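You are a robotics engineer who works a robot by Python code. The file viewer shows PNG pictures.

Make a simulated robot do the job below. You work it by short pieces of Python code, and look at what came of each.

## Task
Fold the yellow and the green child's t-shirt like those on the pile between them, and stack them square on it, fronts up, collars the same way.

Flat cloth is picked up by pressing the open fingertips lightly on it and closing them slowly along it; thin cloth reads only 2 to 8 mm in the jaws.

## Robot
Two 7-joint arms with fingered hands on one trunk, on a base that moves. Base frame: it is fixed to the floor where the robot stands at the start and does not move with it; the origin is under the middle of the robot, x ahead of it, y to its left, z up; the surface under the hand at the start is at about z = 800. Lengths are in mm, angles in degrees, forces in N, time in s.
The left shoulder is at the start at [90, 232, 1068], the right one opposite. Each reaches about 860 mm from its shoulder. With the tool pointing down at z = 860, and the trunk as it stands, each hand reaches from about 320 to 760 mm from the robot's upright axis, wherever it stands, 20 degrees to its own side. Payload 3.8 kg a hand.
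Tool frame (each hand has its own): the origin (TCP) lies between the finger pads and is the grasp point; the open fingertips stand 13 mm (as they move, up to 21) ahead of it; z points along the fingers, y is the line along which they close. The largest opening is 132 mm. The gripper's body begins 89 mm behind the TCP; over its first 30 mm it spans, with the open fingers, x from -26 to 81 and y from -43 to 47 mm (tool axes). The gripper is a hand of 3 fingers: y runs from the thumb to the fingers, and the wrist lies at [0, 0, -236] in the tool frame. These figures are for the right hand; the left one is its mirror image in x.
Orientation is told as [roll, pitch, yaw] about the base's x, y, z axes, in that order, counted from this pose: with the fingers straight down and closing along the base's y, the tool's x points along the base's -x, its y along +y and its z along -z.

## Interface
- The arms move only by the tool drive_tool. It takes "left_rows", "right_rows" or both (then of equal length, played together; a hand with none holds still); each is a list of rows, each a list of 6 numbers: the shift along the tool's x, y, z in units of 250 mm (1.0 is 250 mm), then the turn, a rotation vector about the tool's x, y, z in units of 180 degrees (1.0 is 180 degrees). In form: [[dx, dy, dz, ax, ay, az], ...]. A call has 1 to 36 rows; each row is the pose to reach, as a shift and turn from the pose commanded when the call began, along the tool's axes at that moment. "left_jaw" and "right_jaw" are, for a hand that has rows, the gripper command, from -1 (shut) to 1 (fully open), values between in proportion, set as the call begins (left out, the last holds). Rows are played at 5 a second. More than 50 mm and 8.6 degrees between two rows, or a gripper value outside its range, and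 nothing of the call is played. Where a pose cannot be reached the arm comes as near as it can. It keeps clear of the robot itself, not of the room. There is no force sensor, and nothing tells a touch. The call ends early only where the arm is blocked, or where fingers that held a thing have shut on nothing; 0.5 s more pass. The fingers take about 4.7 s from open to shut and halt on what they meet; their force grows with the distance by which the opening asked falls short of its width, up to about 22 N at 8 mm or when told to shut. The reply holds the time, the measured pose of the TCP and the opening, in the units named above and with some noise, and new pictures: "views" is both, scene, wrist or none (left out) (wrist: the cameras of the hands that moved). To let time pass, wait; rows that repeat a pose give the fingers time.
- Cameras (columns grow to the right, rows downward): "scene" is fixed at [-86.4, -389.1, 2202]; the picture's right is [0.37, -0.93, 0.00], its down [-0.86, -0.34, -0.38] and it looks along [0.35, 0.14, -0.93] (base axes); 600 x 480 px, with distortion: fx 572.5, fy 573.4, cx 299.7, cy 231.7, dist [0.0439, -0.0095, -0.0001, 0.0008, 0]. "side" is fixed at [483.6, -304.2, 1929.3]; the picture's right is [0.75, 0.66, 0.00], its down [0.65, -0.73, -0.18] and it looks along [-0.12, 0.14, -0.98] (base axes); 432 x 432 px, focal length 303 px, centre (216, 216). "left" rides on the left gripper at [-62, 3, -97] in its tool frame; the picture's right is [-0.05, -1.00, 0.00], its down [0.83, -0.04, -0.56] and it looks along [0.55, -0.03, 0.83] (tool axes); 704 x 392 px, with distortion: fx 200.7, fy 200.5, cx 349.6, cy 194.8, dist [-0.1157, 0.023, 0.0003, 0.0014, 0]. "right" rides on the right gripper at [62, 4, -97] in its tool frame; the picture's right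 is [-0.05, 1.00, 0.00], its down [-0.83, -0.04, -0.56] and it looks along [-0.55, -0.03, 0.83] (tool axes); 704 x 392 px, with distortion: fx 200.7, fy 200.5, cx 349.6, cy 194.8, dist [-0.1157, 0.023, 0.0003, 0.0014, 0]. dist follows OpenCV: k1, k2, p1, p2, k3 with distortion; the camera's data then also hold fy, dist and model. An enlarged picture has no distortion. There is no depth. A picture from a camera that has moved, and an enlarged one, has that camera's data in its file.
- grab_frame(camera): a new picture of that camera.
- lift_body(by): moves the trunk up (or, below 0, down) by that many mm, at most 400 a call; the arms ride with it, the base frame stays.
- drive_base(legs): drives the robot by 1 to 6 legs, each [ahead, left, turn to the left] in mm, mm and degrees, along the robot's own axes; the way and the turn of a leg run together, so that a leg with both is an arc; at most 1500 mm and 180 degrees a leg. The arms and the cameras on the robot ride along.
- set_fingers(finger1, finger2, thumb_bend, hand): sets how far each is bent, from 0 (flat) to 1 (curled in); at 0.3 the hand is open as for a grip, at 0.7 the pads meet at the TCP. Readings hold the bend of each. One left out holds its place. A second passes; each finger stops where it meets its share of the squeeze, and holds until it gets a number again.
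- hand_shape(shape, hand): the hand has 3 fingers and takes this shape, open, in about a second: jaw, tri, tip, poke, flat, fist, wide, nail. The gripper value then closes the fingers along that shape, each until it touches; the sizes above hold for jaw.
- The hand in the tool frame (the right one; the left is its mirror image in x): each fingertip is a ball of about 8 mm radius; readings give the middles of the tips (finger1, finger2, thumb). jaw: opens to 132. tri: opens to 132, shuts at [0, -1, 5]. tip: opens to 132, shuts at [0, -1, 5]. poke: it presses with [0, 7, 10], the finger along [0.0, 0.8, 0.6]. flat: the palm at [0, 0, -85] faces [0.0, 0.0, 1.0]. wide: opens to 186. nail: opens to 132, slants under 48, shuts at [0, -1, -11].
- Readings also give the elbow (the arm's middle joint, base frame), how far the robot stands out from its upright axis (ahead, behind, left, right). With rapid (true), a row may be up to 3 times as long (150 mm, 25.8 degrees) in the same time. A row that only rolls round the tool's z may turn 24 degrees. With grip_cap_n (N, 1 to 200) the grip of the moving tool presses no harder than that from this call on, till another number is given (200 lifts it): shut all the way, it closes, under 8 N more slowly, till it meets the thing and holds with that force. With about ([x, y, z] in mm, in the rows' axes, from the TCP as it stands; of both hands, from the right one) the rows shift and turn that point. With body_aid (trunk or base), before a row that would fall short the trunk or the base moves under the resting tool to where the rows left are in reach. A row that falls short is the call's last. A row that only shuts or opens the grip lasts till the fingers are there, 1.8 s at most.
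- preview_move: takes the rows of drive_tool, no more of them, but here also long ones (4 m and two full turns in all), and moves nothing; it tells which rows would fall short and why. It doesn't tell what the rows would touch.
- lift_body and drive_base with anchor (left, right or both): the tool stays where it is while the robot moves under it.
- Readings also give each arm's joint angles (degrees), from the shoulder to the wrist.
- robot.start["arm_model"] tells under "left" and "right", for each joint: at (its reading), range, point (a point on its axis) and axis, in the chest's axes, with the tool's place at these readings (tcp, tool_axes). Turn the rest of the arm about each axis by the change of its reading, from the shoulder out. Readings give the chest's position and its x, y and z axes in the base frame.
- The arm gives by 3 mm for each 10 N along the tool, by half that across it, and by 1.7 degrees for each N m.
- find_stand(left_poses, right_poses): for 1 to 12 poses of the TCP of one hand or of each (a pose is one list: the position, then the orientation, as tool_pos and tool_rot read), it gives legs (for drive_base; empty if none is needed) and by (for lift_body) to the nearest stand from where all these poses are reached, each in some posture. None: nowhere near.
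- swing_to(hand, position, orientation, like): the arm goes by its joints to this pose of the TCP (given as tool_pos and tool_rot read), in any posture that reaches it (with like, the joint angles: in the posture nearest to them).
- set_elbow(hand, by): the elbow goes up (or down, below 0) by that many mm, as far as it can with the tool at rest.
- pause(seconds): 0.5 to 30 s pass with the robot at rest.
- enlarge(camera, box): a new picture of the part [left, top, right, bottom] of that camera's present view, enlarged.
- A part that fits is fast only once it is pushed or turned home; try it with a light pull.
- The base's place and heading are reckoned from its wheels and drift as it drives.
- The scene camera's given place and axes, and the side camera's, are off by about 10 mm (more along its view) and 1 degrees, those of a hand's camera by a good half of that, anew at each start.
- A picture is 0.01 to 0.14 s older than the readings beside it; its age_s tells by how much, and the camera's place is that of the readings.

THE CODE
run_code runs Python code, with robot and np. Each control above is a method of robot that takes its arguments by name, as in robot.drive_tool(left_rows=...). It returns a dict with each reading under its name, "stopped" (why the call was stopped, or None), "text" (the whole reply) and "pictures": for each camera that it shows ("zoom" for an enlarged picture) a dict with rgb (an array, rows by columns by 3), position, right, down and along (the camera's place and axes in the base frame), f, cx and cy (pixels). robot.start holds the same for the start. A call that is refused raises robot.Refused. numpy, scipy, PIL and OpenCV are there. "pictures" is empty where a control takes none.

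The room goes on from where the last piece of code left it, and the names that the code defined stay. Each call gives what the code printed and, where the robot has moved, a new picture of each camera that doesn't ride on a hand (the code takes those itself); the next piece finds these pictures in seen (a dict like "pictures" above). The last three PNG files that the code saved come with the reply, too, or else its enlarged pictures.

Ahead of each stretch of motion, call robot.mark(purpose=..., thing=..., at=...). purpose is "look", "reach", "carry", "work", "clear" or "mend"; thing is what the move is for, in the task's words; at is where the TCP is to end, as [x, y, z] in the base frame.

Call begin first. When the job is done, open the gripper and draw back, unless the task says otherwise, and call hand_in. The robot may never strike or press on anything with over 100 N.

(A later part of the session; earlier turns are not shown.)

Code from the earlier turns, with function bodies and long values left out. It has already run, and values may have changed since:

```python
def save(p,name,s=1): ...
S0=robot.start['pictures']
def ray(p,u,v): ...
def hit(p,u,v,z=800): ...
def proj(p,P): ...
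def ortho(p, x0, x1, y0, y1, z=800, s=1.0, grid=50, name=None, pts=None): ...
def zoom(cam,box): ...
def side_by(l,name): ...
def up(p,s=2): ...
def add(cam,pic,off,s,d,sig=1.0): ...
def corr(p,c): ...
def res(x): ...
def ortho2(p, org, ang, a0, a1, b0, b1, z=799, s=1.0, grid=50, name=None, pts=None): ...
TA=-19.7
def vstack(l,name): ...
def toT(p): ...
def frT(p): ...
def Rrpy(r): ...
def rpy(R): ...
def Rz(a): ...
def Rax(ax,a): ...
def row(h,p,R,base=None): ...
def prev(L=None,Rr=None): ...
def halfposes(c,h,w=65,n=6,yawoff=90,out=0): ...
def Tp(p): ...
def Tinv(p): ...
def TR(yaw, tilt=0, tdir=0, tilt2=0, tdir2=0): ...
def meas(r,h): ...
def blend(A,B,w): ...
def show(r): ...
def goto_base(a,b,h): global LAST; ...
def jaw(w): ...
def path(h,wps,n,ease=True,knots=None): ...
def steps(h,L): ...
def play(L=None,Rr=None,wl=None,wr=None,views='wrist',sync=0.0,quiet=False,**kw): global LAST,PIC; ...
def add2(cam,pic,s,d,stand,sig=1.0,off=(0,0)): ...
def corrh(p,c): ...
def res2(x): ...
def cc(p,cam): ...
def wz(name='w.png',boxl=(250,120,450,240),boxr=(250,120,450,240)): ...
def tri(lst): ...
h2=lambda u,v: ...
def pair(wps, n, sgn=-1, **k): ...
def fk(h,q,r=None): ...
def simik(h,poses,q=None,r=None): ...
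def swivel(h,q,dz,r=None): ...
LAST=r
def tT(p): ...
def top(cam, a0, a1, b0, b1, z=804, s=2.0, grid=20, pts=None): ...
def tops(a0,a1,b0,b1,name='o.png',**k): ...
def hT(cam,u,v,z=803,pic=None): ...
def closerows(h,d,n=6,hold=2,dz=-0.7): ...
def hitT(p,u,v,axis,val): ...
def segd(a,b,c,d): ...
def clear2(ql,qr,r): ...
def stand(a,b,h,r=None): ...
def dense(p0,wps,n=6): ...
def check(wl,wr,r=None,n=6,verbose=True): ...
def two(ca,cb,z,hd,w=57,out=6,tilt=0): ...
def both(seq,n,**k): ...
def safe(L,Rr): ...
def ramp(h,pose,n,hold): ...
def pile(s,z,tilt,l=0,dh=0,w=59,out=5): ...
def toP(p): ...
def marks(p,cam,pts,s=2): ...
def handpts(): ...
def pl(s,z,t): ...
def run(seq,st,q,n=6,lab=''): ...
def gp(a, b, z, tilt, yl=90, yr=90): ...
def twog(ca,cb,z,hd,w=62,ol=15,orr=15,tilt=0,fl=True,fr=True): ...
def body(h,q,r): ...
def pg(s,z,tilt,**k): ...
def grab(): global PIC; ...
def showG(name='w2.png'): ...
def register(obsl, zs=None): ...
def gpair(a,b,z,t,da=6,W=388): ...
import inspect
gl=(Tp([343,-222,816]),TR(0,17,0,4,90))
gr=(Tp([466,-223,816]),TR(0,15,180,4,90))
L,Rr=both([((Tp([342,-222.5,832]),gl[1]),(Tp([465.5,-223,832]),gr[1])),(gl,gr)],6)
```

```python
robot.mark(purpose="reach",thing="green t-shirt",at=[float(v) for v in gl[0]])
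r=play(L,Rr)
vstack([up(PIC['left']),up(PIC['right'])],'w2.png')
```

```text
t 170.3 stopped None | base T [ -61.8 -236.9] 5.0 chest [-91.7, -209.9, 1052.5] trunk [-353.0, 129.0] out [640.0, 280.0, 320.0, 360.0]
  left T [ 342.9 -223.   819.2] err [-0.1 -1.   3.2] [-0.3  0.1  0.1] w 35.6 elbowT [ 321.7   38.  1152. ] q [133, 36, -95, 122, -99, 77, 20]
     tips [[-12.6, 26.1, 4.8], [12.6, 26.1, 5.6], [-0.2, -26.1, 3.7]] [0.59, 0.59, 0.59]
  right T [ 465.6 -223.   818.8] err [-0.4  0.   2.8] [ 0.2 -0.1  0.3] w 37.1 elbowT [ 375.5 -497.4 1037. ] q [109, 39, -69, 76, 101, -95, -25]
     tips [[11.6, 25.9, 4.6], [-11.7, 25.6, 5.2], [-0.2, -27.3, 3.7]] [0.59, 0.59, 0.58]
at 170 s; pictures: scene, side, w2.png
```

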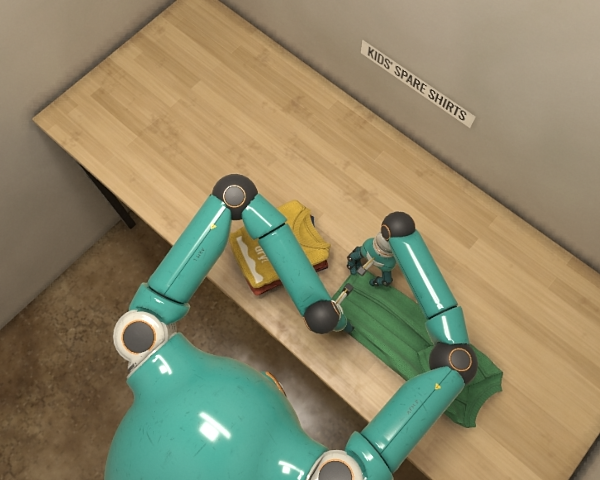

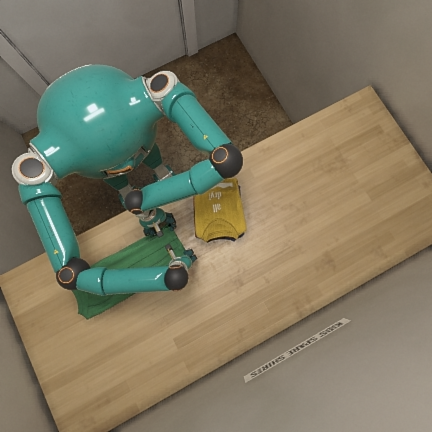

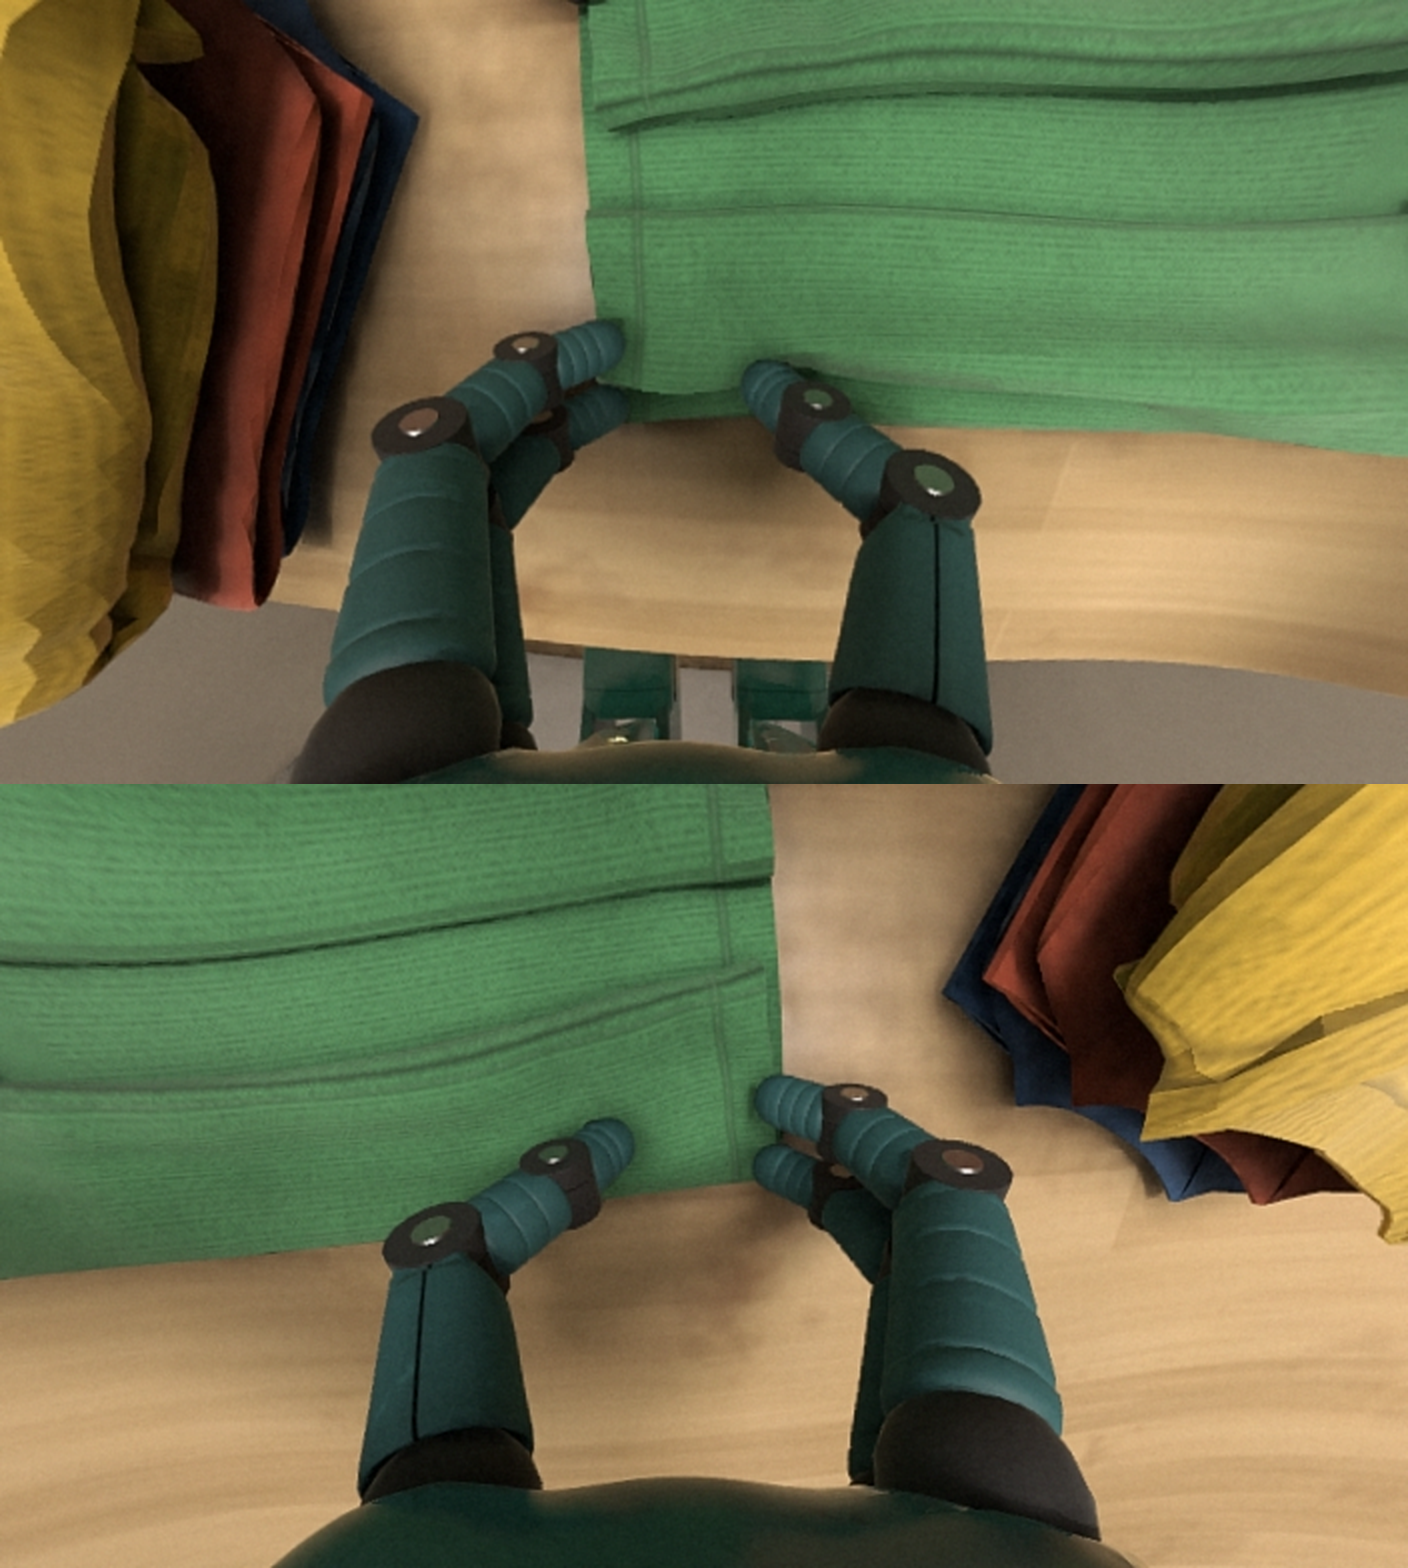

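```python
wz(boxl=(270,140,430,236),boxr=(270,140,430,236))
```

```text
at 170 s; pictures: w.png
```

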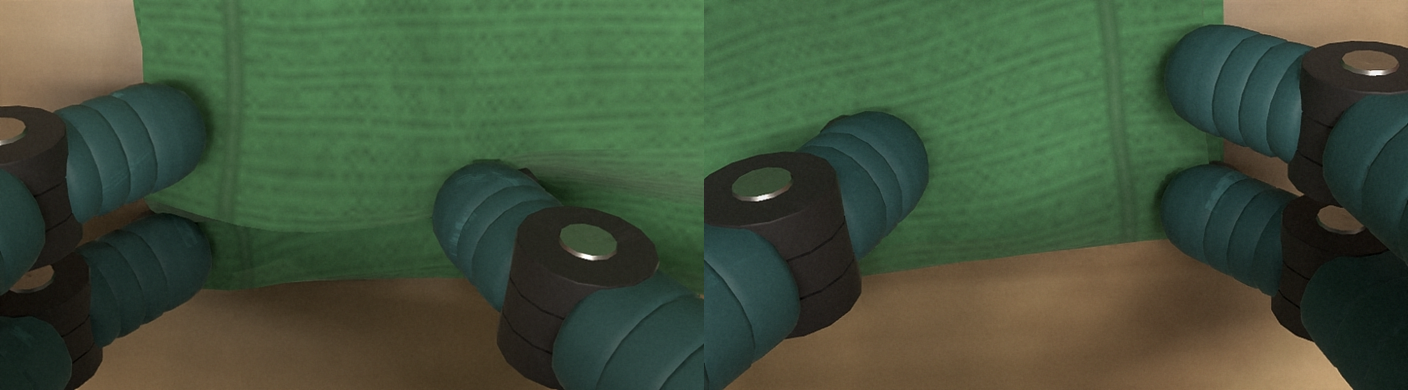

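```python
gl=(Tp([343,-233,815.3]),TR(0,17,0,8,90)); gr=(Tp([466,-234,815.3]),TR(0,15,180,8,90))
L=ramp('left',gl,6,2); Rr=ramp('right',gr,6,2)
if safe(L,Rr):
    robot.mark(purpose="work",thing="green t-shirt",at=[float(v) for v in gl[0]])
    r=play(L,Rr,0,0)
    wz(boxl=(250,120,450,240),boxr=(250,120,450,240))
```

```text
ok every row is in reach clear (19, 5, 5) elbows 32 -521 [1.8, 0.7, 1.8, 0.7]
t 172.4 stopped None | base T [ -61.8 -236.9] 5.0 chest [-91.8, -209.6, 1052.3] trunk [-353.0, 129.0] out [640.0, 280.0, 300.0, 380.0]
  left T [ 343.1 -233.3  819.4] err [ 0.1 -0.3  4.1] [-0.2 -0.   0.3] w 2.2 elbowT [ 323.2    8.8 1153. ] q [134, 31, -95, 117, -96, 80, 19]
     tips [[-12.0, 6.6, 7.0], [12.3, 10.2, 6.1], [0.5, -13.3, 3.3]] [0.7, 0.69, 0.67]
  right T [ 465.3 -233.5  818.7] err [-0.7  0.5  3.4] [-0.1 -0.   0.3] w 0.0 elbowT [ 372.  -519.9 1031. ] q [107, 43, -67, 79, 102, -92, -26]
     tips [[11.9, 5.4, 6.2], [-12.1, 9.2, 4.9], [0.4, -8.6, 4.0]] [0.7, 0.69, 0.7]
at 172 s; pictures: scene, side, w.png
```

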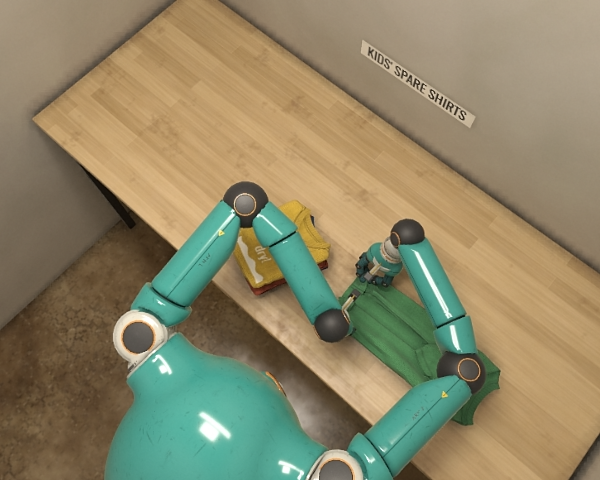

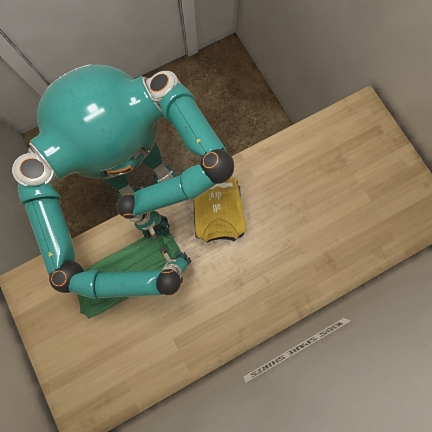

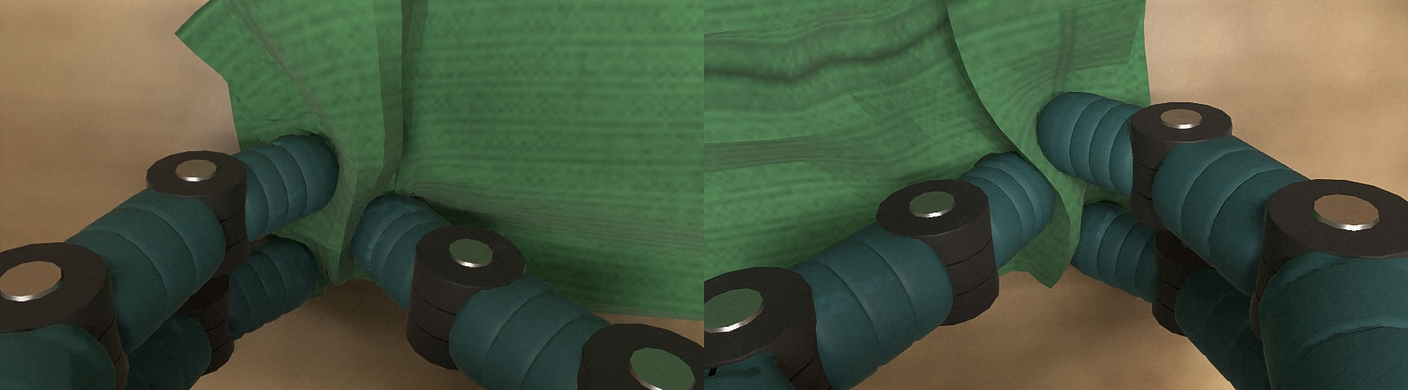

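```python
def hp(b,z,ol=17,orr=15,t=8,al=343,ar=466): return (Tp([al,b,z]),TR(0,ol,0,t,90)),(Tp([ar,b,z]),TR(0,orr,180,t,90))
L,Rr=both([hp(-236,840),hp(-246,885,18,14,6)],6)
if safe(L,Rr):
    robot.mark(purpose="work",thing="green t-shirt",at=[float(v) for v in L[-1][0]])
    r=play(L,Rr)
    vstack([up(PIC['left']),up(PIC['right'])],'w2.png')
```

```text
ok every row is in reach clear (19, 5, 5) elbows 16 -524 [17.7, 0.9, 17.7, 0.9]
t 175.3 stopped None | base T [ -61.8 -236.9] 5.0 chest [-90.9, -210.0, 1051.8] trunk [-353.0, 129.0] out [640.0, 280.0, 300.0, 390.0]
  left T [ 343.5 -246.1  885. ] err [ 0.5 -0.1  0. ] [0.2 0.2 0.3] w 2.2 elbowT [ 311.2   15.  1187.1] q [140, 34, -89, 117, -88, 84, 16]
     tips [[-11.4, 4.1, 5.4], [11.9, 3.3, 4.2], [-0.7, -8.9, 2.0]] [0.71, 0.72, 0.68]
  right T [ 466.7 -246.   884.5] err [ 0.7 -0.  -0.5] [0.1 0.  0.1] w 0.0 elbowT [ 372.4 -523.9 1069.1] q [113, 46, -66, 80, 106, -99, -24]
     tips [[11.9, 5.4, 6.2], [-11.7, 8.8, 3.5], [0.3, -6.5, 4.1]] [0.71, 0.7, 0.7]
at 175 s; pictures: scene, side, w2.png
```

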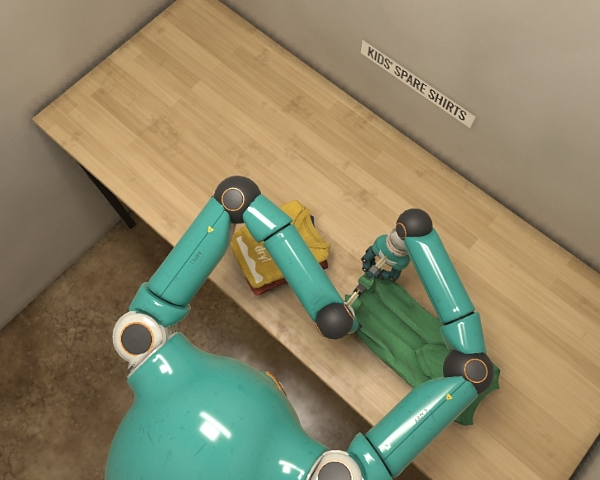

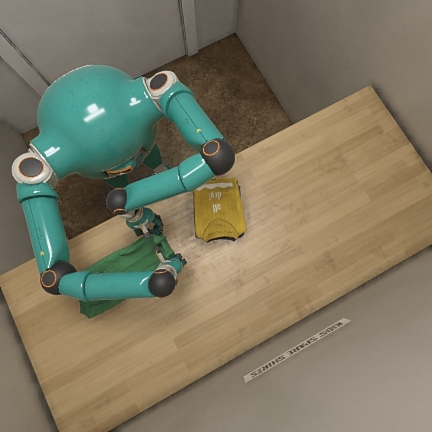

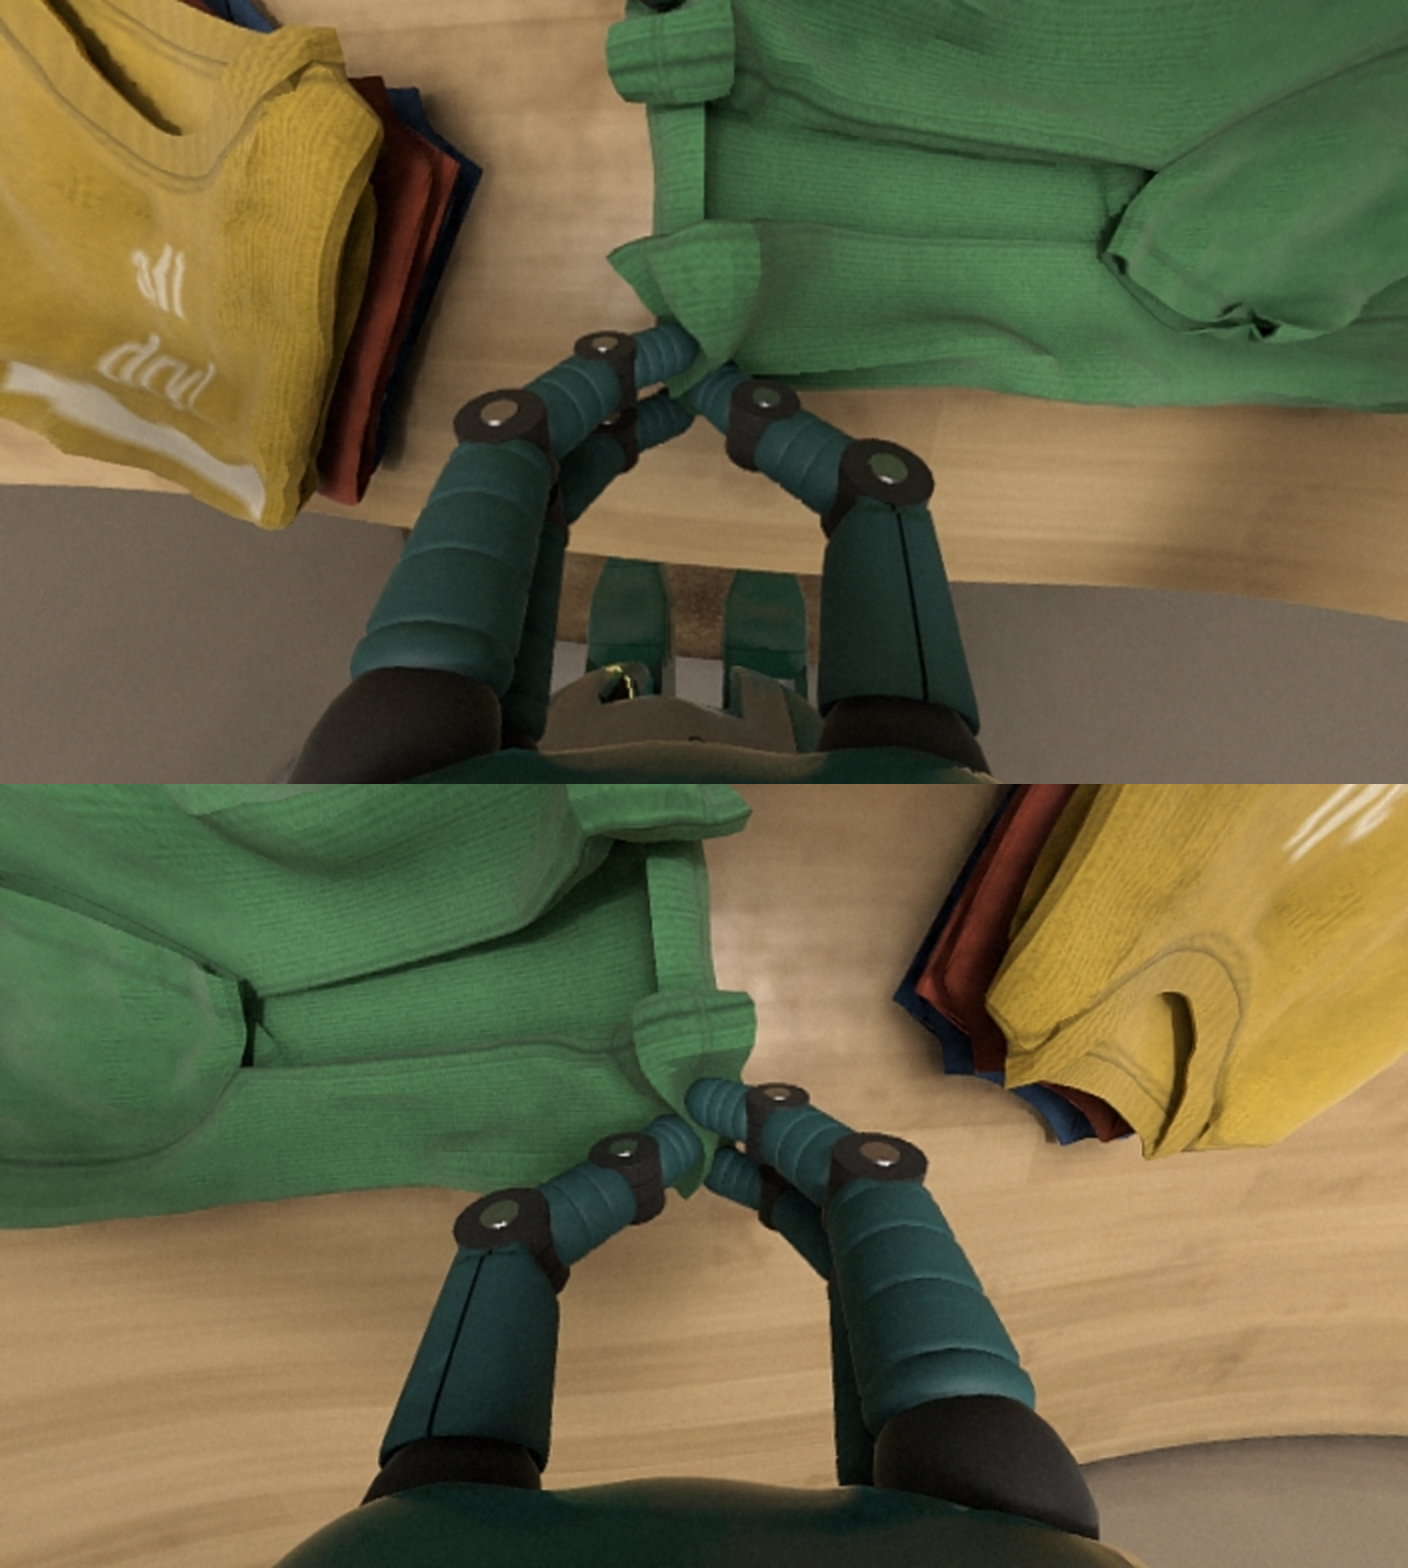

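```python
seq=[hp(-262,950,20,11,3,345,468),hp(-285,1020,22,9,0,347,470),hp(-330,1000,22,9,0,347,470),hp(-380,965,21,10,0,347,470),hp(-430,915,19,13,0,347,470),hp(-485,850,17,15,0,347,470)]
L,Rr=both(seq,24)
safe(L,Rr)
for h,X in(('left',L),('right',Rr)):
    o=simik(h,X)
    for i in range(1,24,3): print(h,Tinv(X[i][0]).round(),np.round(o[i][0]).astype(int).tolist(),Tinv(o[i][1][3]).round())
```

```text
ok every row is in reach clear (17, 5, 5) elbows 20 -675 [28.4, 1.1, 28.4, 1.1]
left [ 343. -249.  899.] [141, 35, -87, 117, -87, 84, 16] [ 308.   18. 1194.]
left [ 344. -257.  931.] [143, 36, -85, 115, -85, 85, 14] [ 301.   20. 1210.]
left [ 346. -271.  992.] [148, 37, -80, 111, -80, 88, 11] [ 286.   20. 1237.]
left [ 347. -317. 1007.] [151, 30, -79, 103, -80, 88, 11] [ 283.  -19. 1243.]
left [ 347. -384.  961.] [149, 17, -82, 92, -83, 85, 12] [ 285.  -88. 1216.]
left [ 347. -433.  912.] [146, 7, -85, 82, -85, 82, 11] [ 282. -137. 1181.]
left [ 347. -464.  877.] [144, 0, -86, 73, -86, 80, 9] [ 274. -169. 1153.]
left [ 347. -481.  855.] [142, -4, -88, 68, -86, 79, 7] [ 267. -187. 1136.]
right [ 466. -249.  899.] [115, 46, -65, 81, 106, -100, -23] [ 372. -525. 1078.]
right [ 467. -257.  931.] [118, 47, -65, 81, 107, -103, -22] [ 370. -525. 1097.]
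right [ 469. -271.  992.] [124, 48, -64, 78, 109, -110, -22] [ 365. -522. 1132.]
right [ 470. -317. 1007.] [125, 54, -63, 81, 109, -113, -24] [ 355. -554. 1140.]
right [ 470. -384.  961.] [117, 64, -63, 89, 108, -110, -29] [ 337. -613. 1115.]
right [ 470. -433.  912.] [110, 70, -64, 91, 107, -107, -35] [ 320. -647. 1093.]
right [ 470. -464.  877.] [105, 73, -65, 91, 105, -104, -40] [ 308. -665. 1080.]
right [ 470. -481.  855.] [102, 74, -66, 91, 104, -102, -43] [ 302. -673. 1073.]
at 176 s; pictures: scene, side
```

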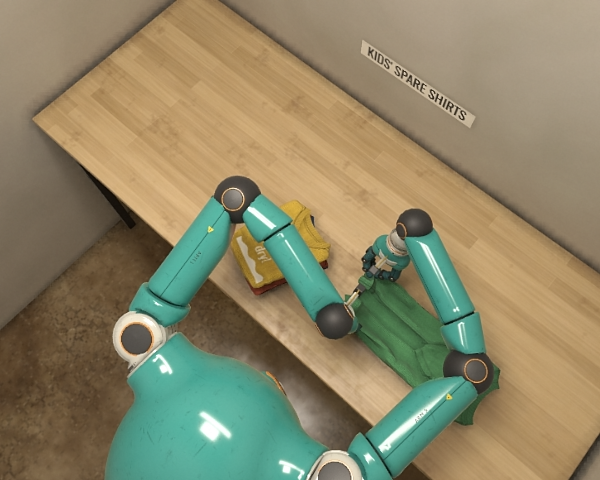

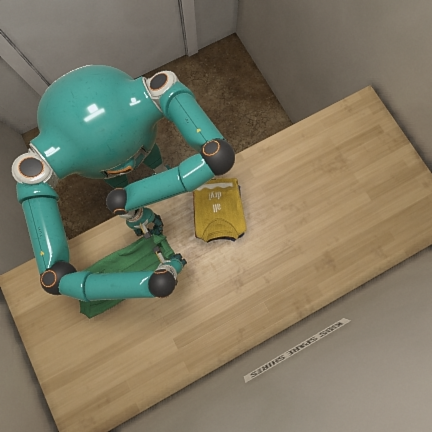

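```python
L,Rr=both([hp(-262,950,21,11,4,345,468),hp(-285,1020,23,8,2,346,469)],9)
if safe(L,Rr):
    robot.mark(purpose="work",thing="green t-shirt",at=[float(v) for v in L[-1][0]])
    r=play(L,Rr)
    vstack([up(PIC['left']),up(PIC['right'])],'w2.png')
    tops(230,600,-700,-100,z=803,s=1.6)
```

```text
ok every row is in reach clear (18, 5, 5) elbows 17 -533 [24.8, 1.2, 24.8, 1.3]
t 177.9 stopped None | base T [ -61.8 -236.9] 5.0 chest [-90.9, -210.0, 1052.5] trunk [-353.0, 129.0] out [610.0, 280.0, 300.0, 400.0]
  left T [ 346.1 -284.6 1019.8] err [ 0.1  0.4 -0.2] [0.2 0.1 0.2] w 2.2 elbowT [ 275.9    5.  1255. ] q [152, 35, -80, 107, -78, 89, 10]
     tips [[-11.4, 4.1, 5.4], [11.9, 3.3, 4.2], [-0.7, -8.9, 2.0]] [0.71, 0.72, 0.68]
  right T [ 469.6 -284.8 1019.6] err [ 0.6  0.2 -0.4] [-0.1  0.1 -0. ] w 0.0 elbowT [ 348.1 -536.7 1177.9] q [134, 53, -75, 79, 116, -105, -25]
     tips [[11.9, 5.4, 6.2], [-11.7, 8.8, 3.5], [0.3, -6.5, 4.1]] [0.71, 0.7, 0.7]
at 178 s; pictures: scene, side, w2.png, o.png
```

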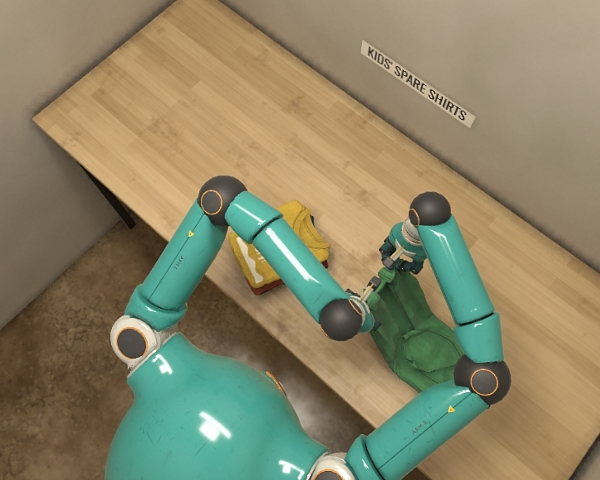

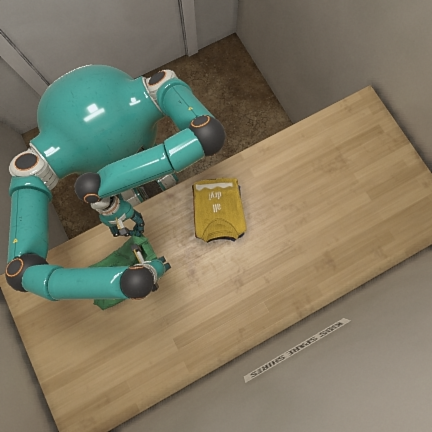

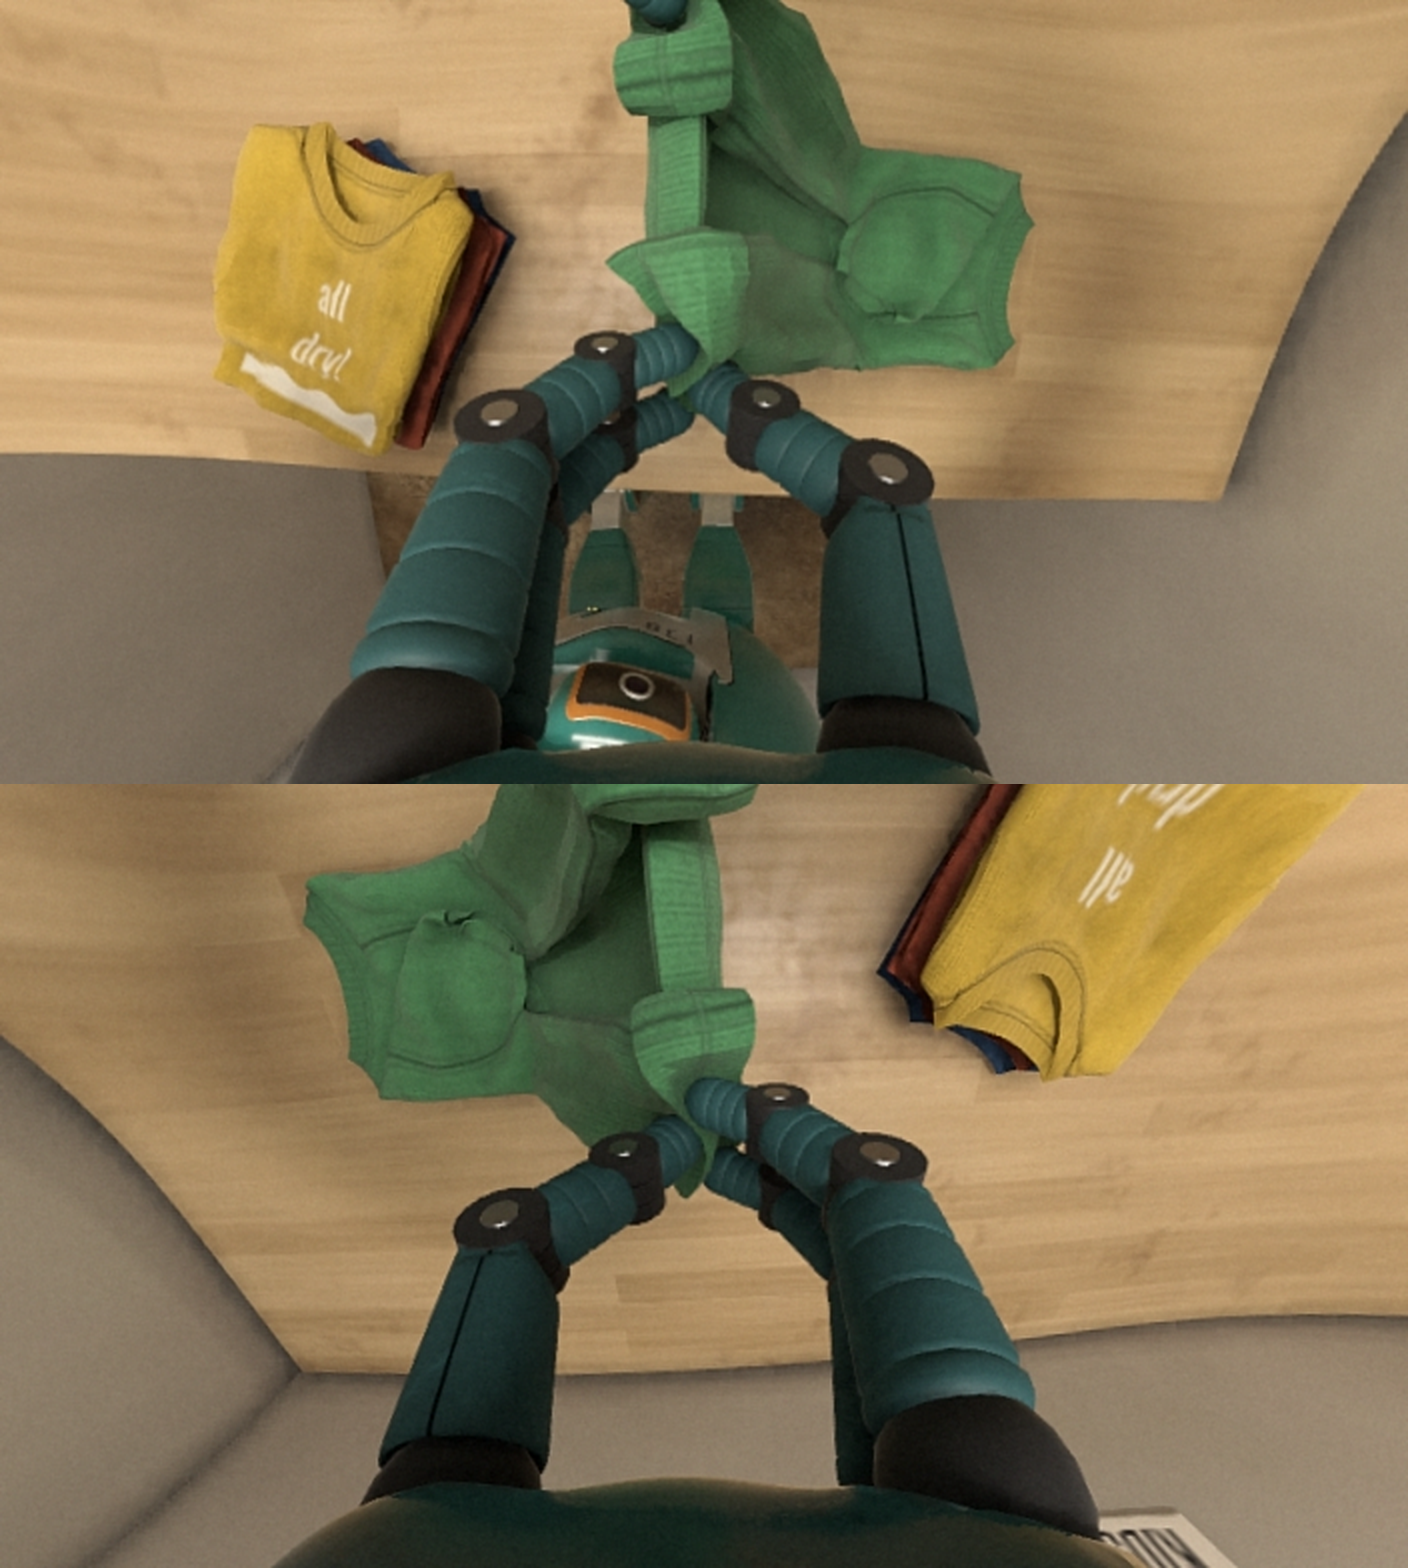

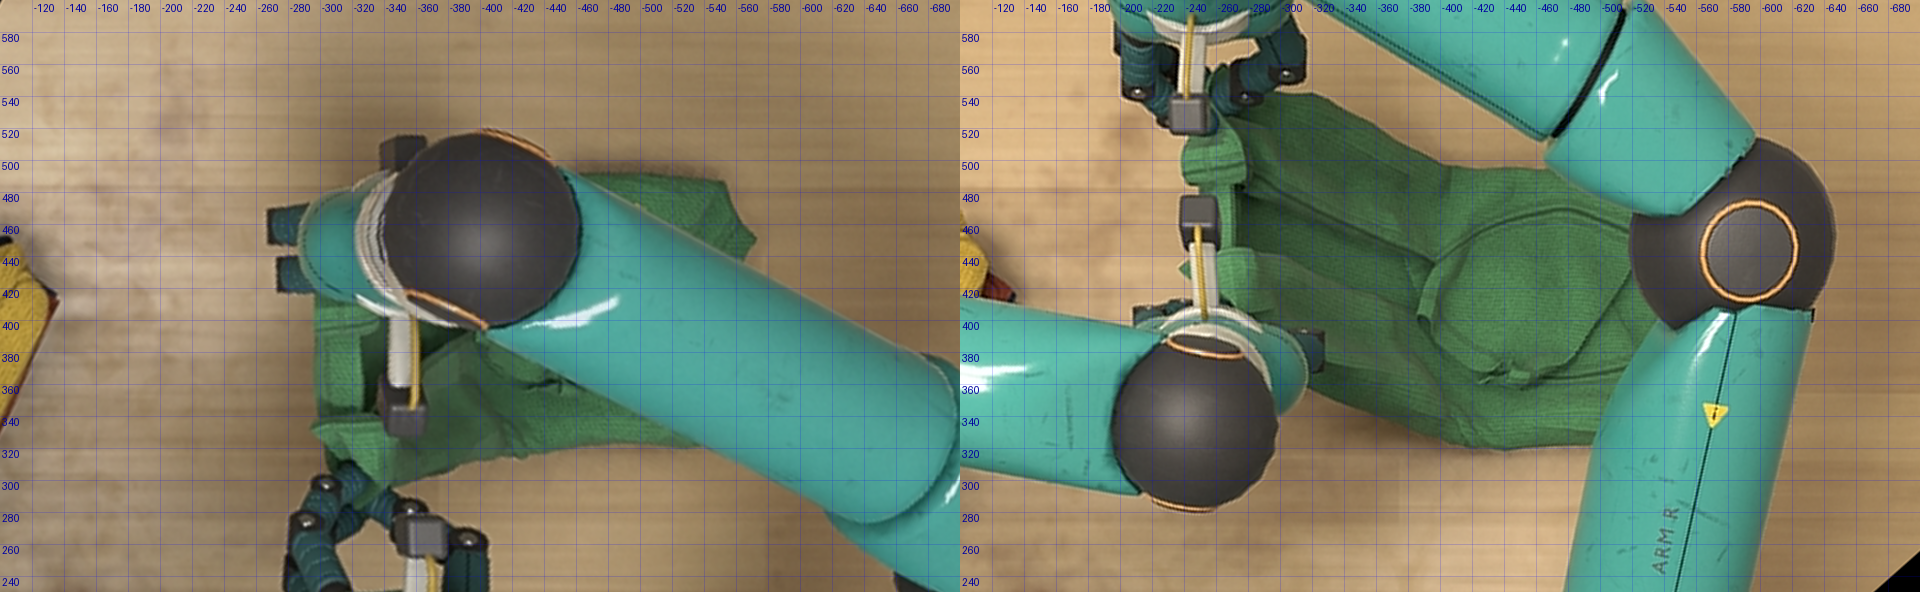

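```python
for c,u,v in [('left',900,368),('left',980,368),('left',900,149),('left',1019,173),('left',1034,222),('left',1014,343),('right',400,872-784),('right',450,1097-784),('right',384,1099-784),('right',350,1058-784),('right',305,910-784)]:
    print(c,u,v,hT(c,u,v,805).round())
```

```text
left 900 368 [ 328. -461.  805.]
left 980 368 [ 332. -535.  805.]
left 900 149 [ 505. -442.  805.]
left 1019 173 [ 497. -548.  805.]
left 1034 222 [ 459. -567.  805.]
left 1014 343 [ 356. -565.  805.]
right 400 88 [ 333. -482.  805.]
right 450 313 [ 498. -489.  805.]
right 384 315 [ 494. -551.  805.]
right 350 274 [ 457. -569.  805.]
right 305 126 [ 348. -562.  805.]
at 178 s; pictures: none, as the robot has not moved
```

```python
seq=[hp(-311,996,23,8,2,348,471),hp(-356,975,22,9,1,350,473),hp(-417,947,21,10,0,351,474),hp(-472,900,19,13,0,351.5,474.5),hp(-501,850,17,15,0,351.5,474.5)]
L,Rr=both(seq,17)
if safe(L,Rr):
    robot.mark(purpose="work",thing="green t-shirt",at=[float(v) for v in L[-1][0]])
    r=play(L,Rr)
    vstack([up(PIC['left']),up(PIC['right'])],'w2.png')
    tops(230,600,-700,-200,z=808,s=1.9)
```

```text
ok every row is in reach clear (17, 5, 5) elbows 0 -677 [26.1, 0.7, 26.1, 1.1]
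t 182.3 stopped None | base T [ -61.8 -236.9] 5.0 chest [-91.3, -209.8, 1053.1] trunk [-353.0, 129.0] out [630.0, 280.0, 320.0, 540.0]
  left T [ 352.8 -500.6  849.3] err [ 1.3  0.4 -0.7] [-0.  -0.   0.1] w 2.2 elbowT [ 254.6 -207.3 1122.9] q [141, -9, -87, 59, -86, 79, 3]
     tips [[-11.4, 4.1, 5.4], [11.9, 3.3, 4.2], [-0.7, -8.9, 2.0]] [0.72, 0.72, 0.68]
  right T [ 475.9 -501.4  849.5] err [ 1.4 -0.4 -0.5] [-0.1  0.2 -0. ] w 0.0 elbowT [ 296.2 -675.7 1102. ] q [111, 77, -81, 89, 109, -96, -48]
     tips [[11.9, 5.4, 6.2], [-11.7, 8.8, 3.5], [0.3, -6.5, 4.1]] [0.71, 0.7, 0.7]
at 184 s; pictures: scene, side, w2.png, o.png
```

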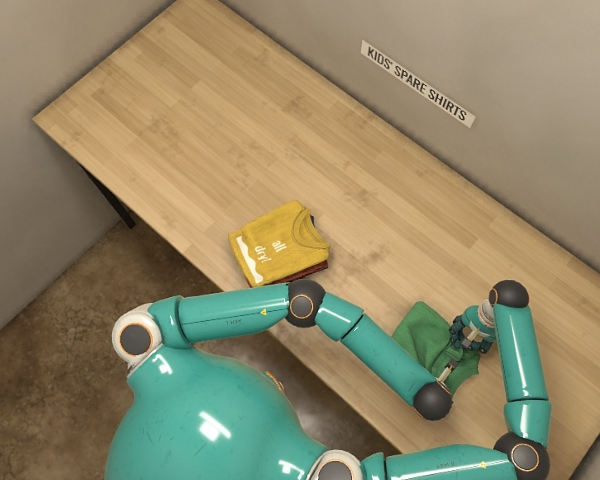

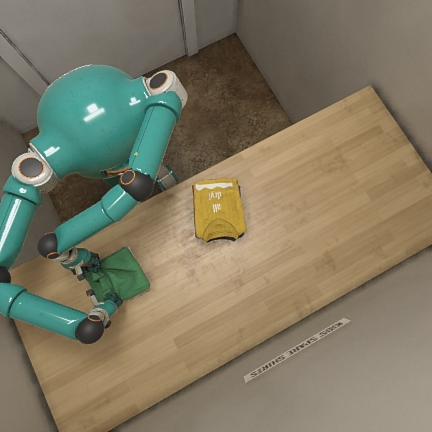

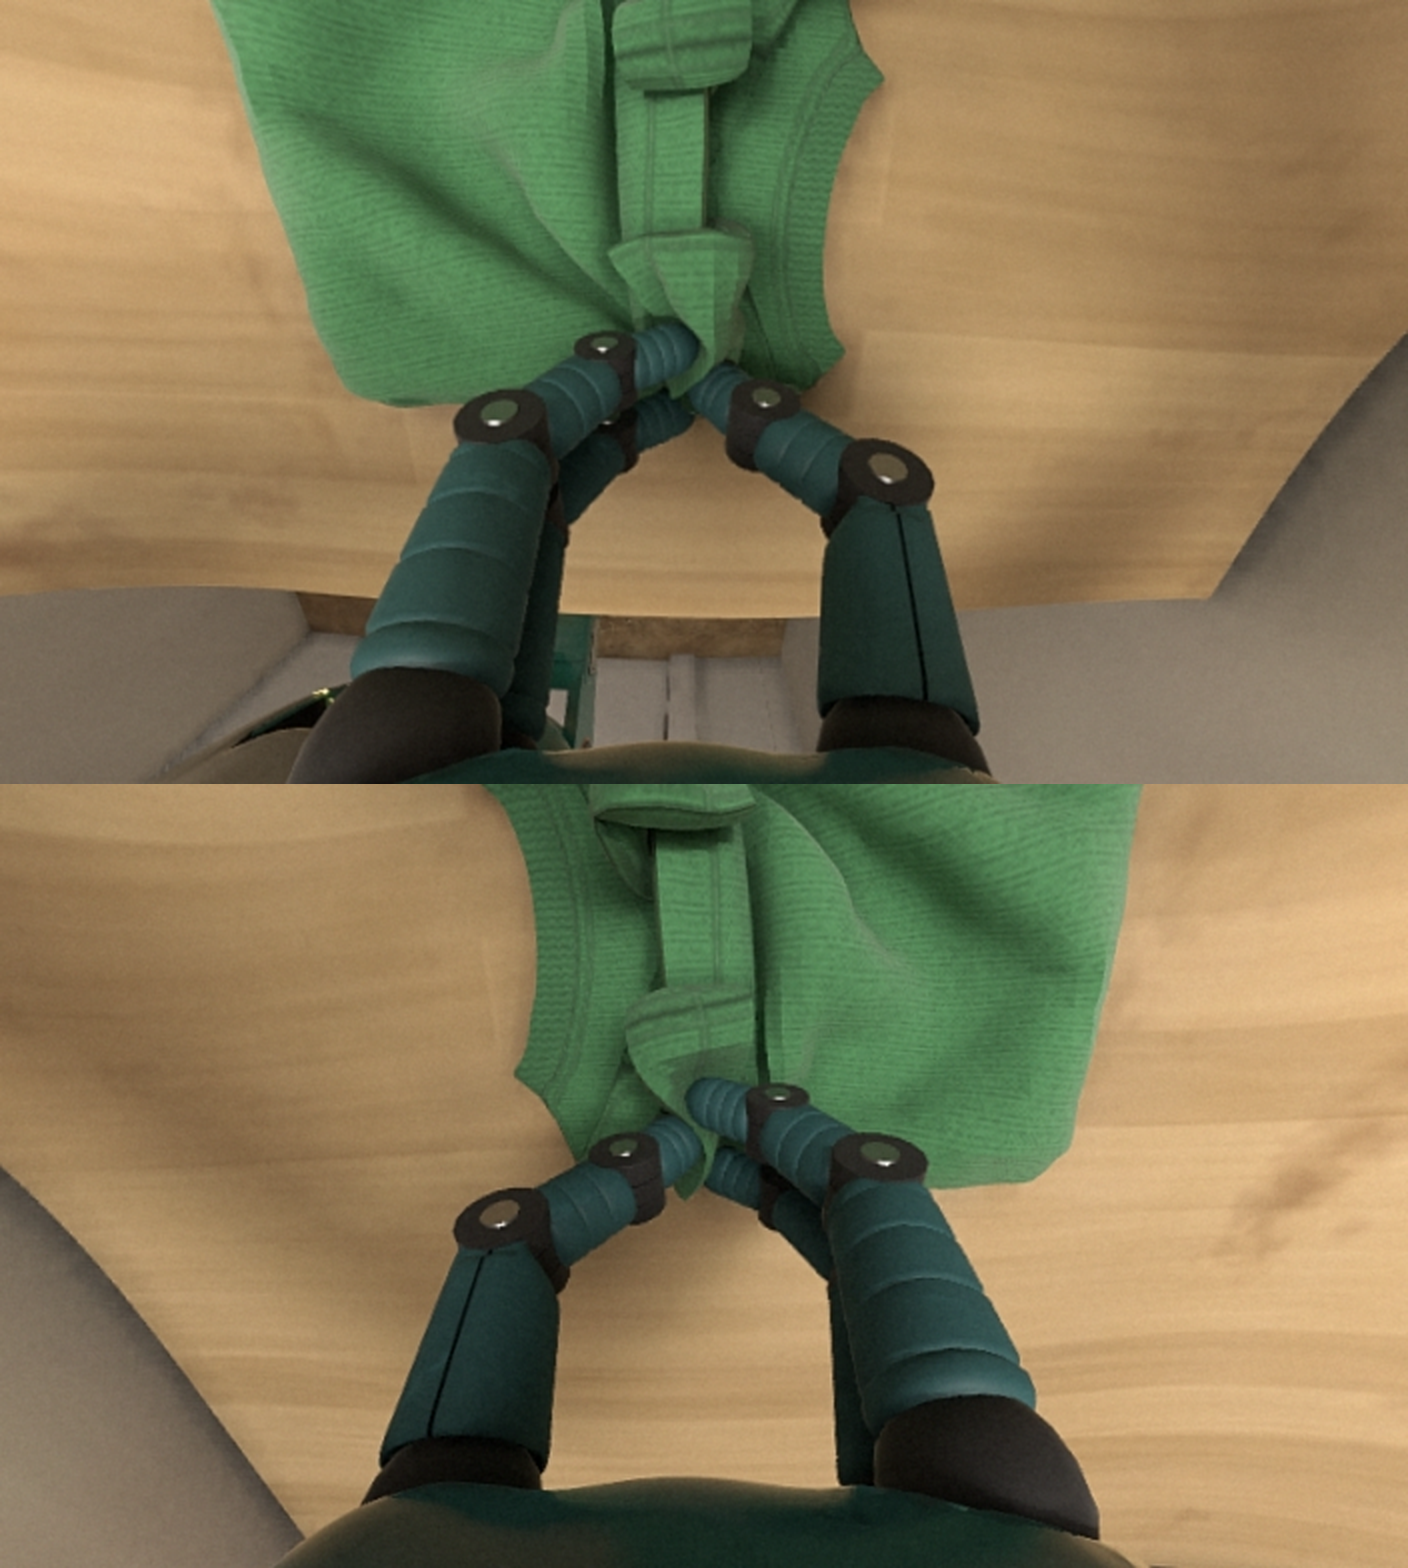

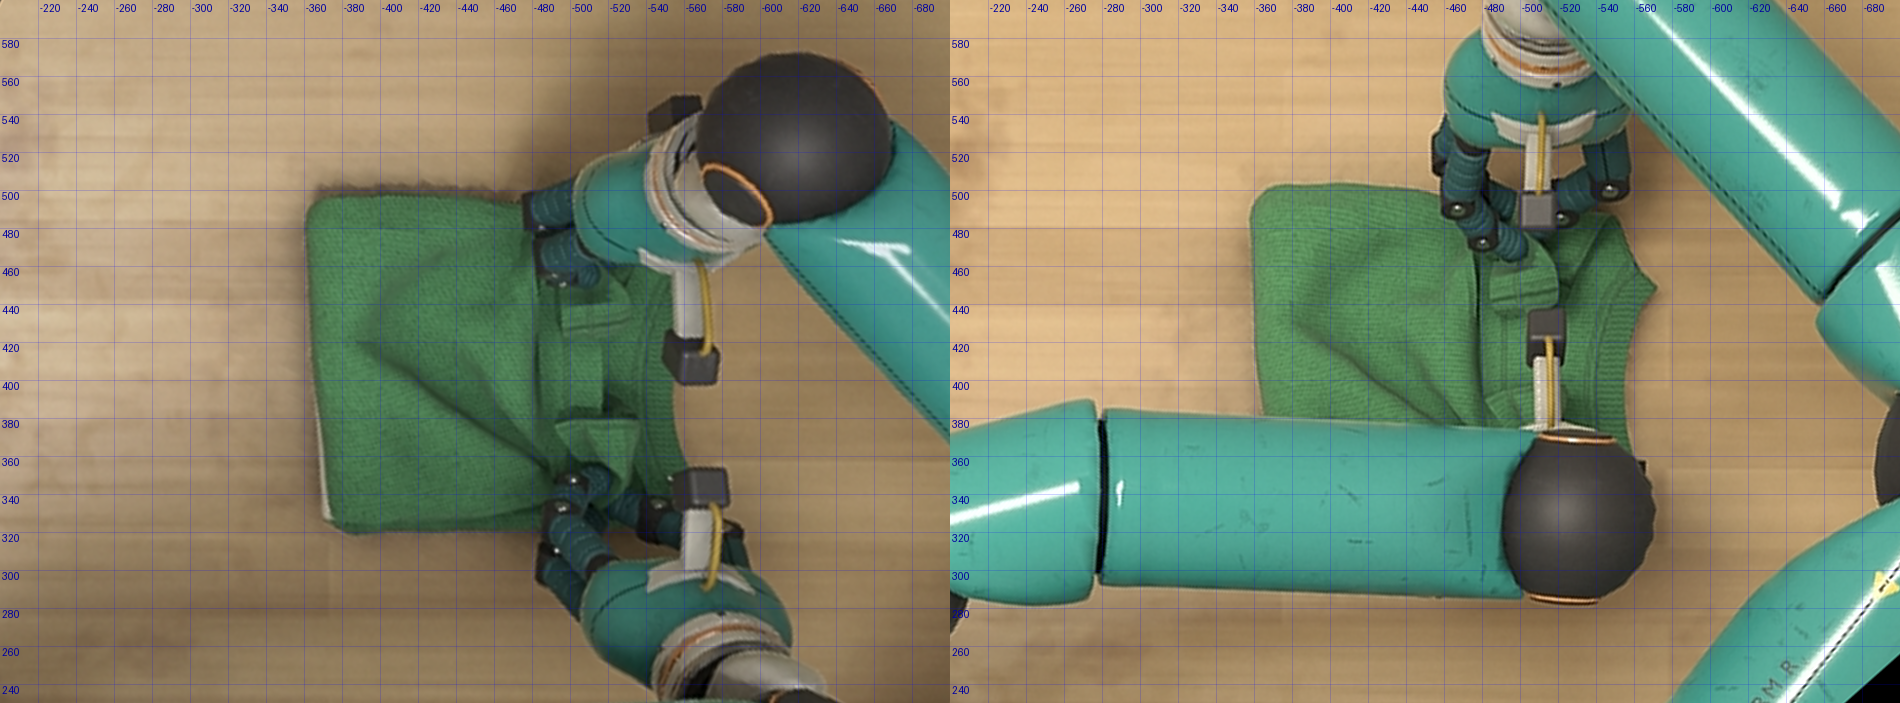

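```python
a=ortho2(cc(S0['side'],'side'),(0,0),TA,200,800,-760,700,z=804,s=1.3,grid=20)
side_by([a],'s0.png')
tops(200,540,-170,150,z=855,s=2.8)
```

```text
at 185 s; pictures: s0.png, o.png
```

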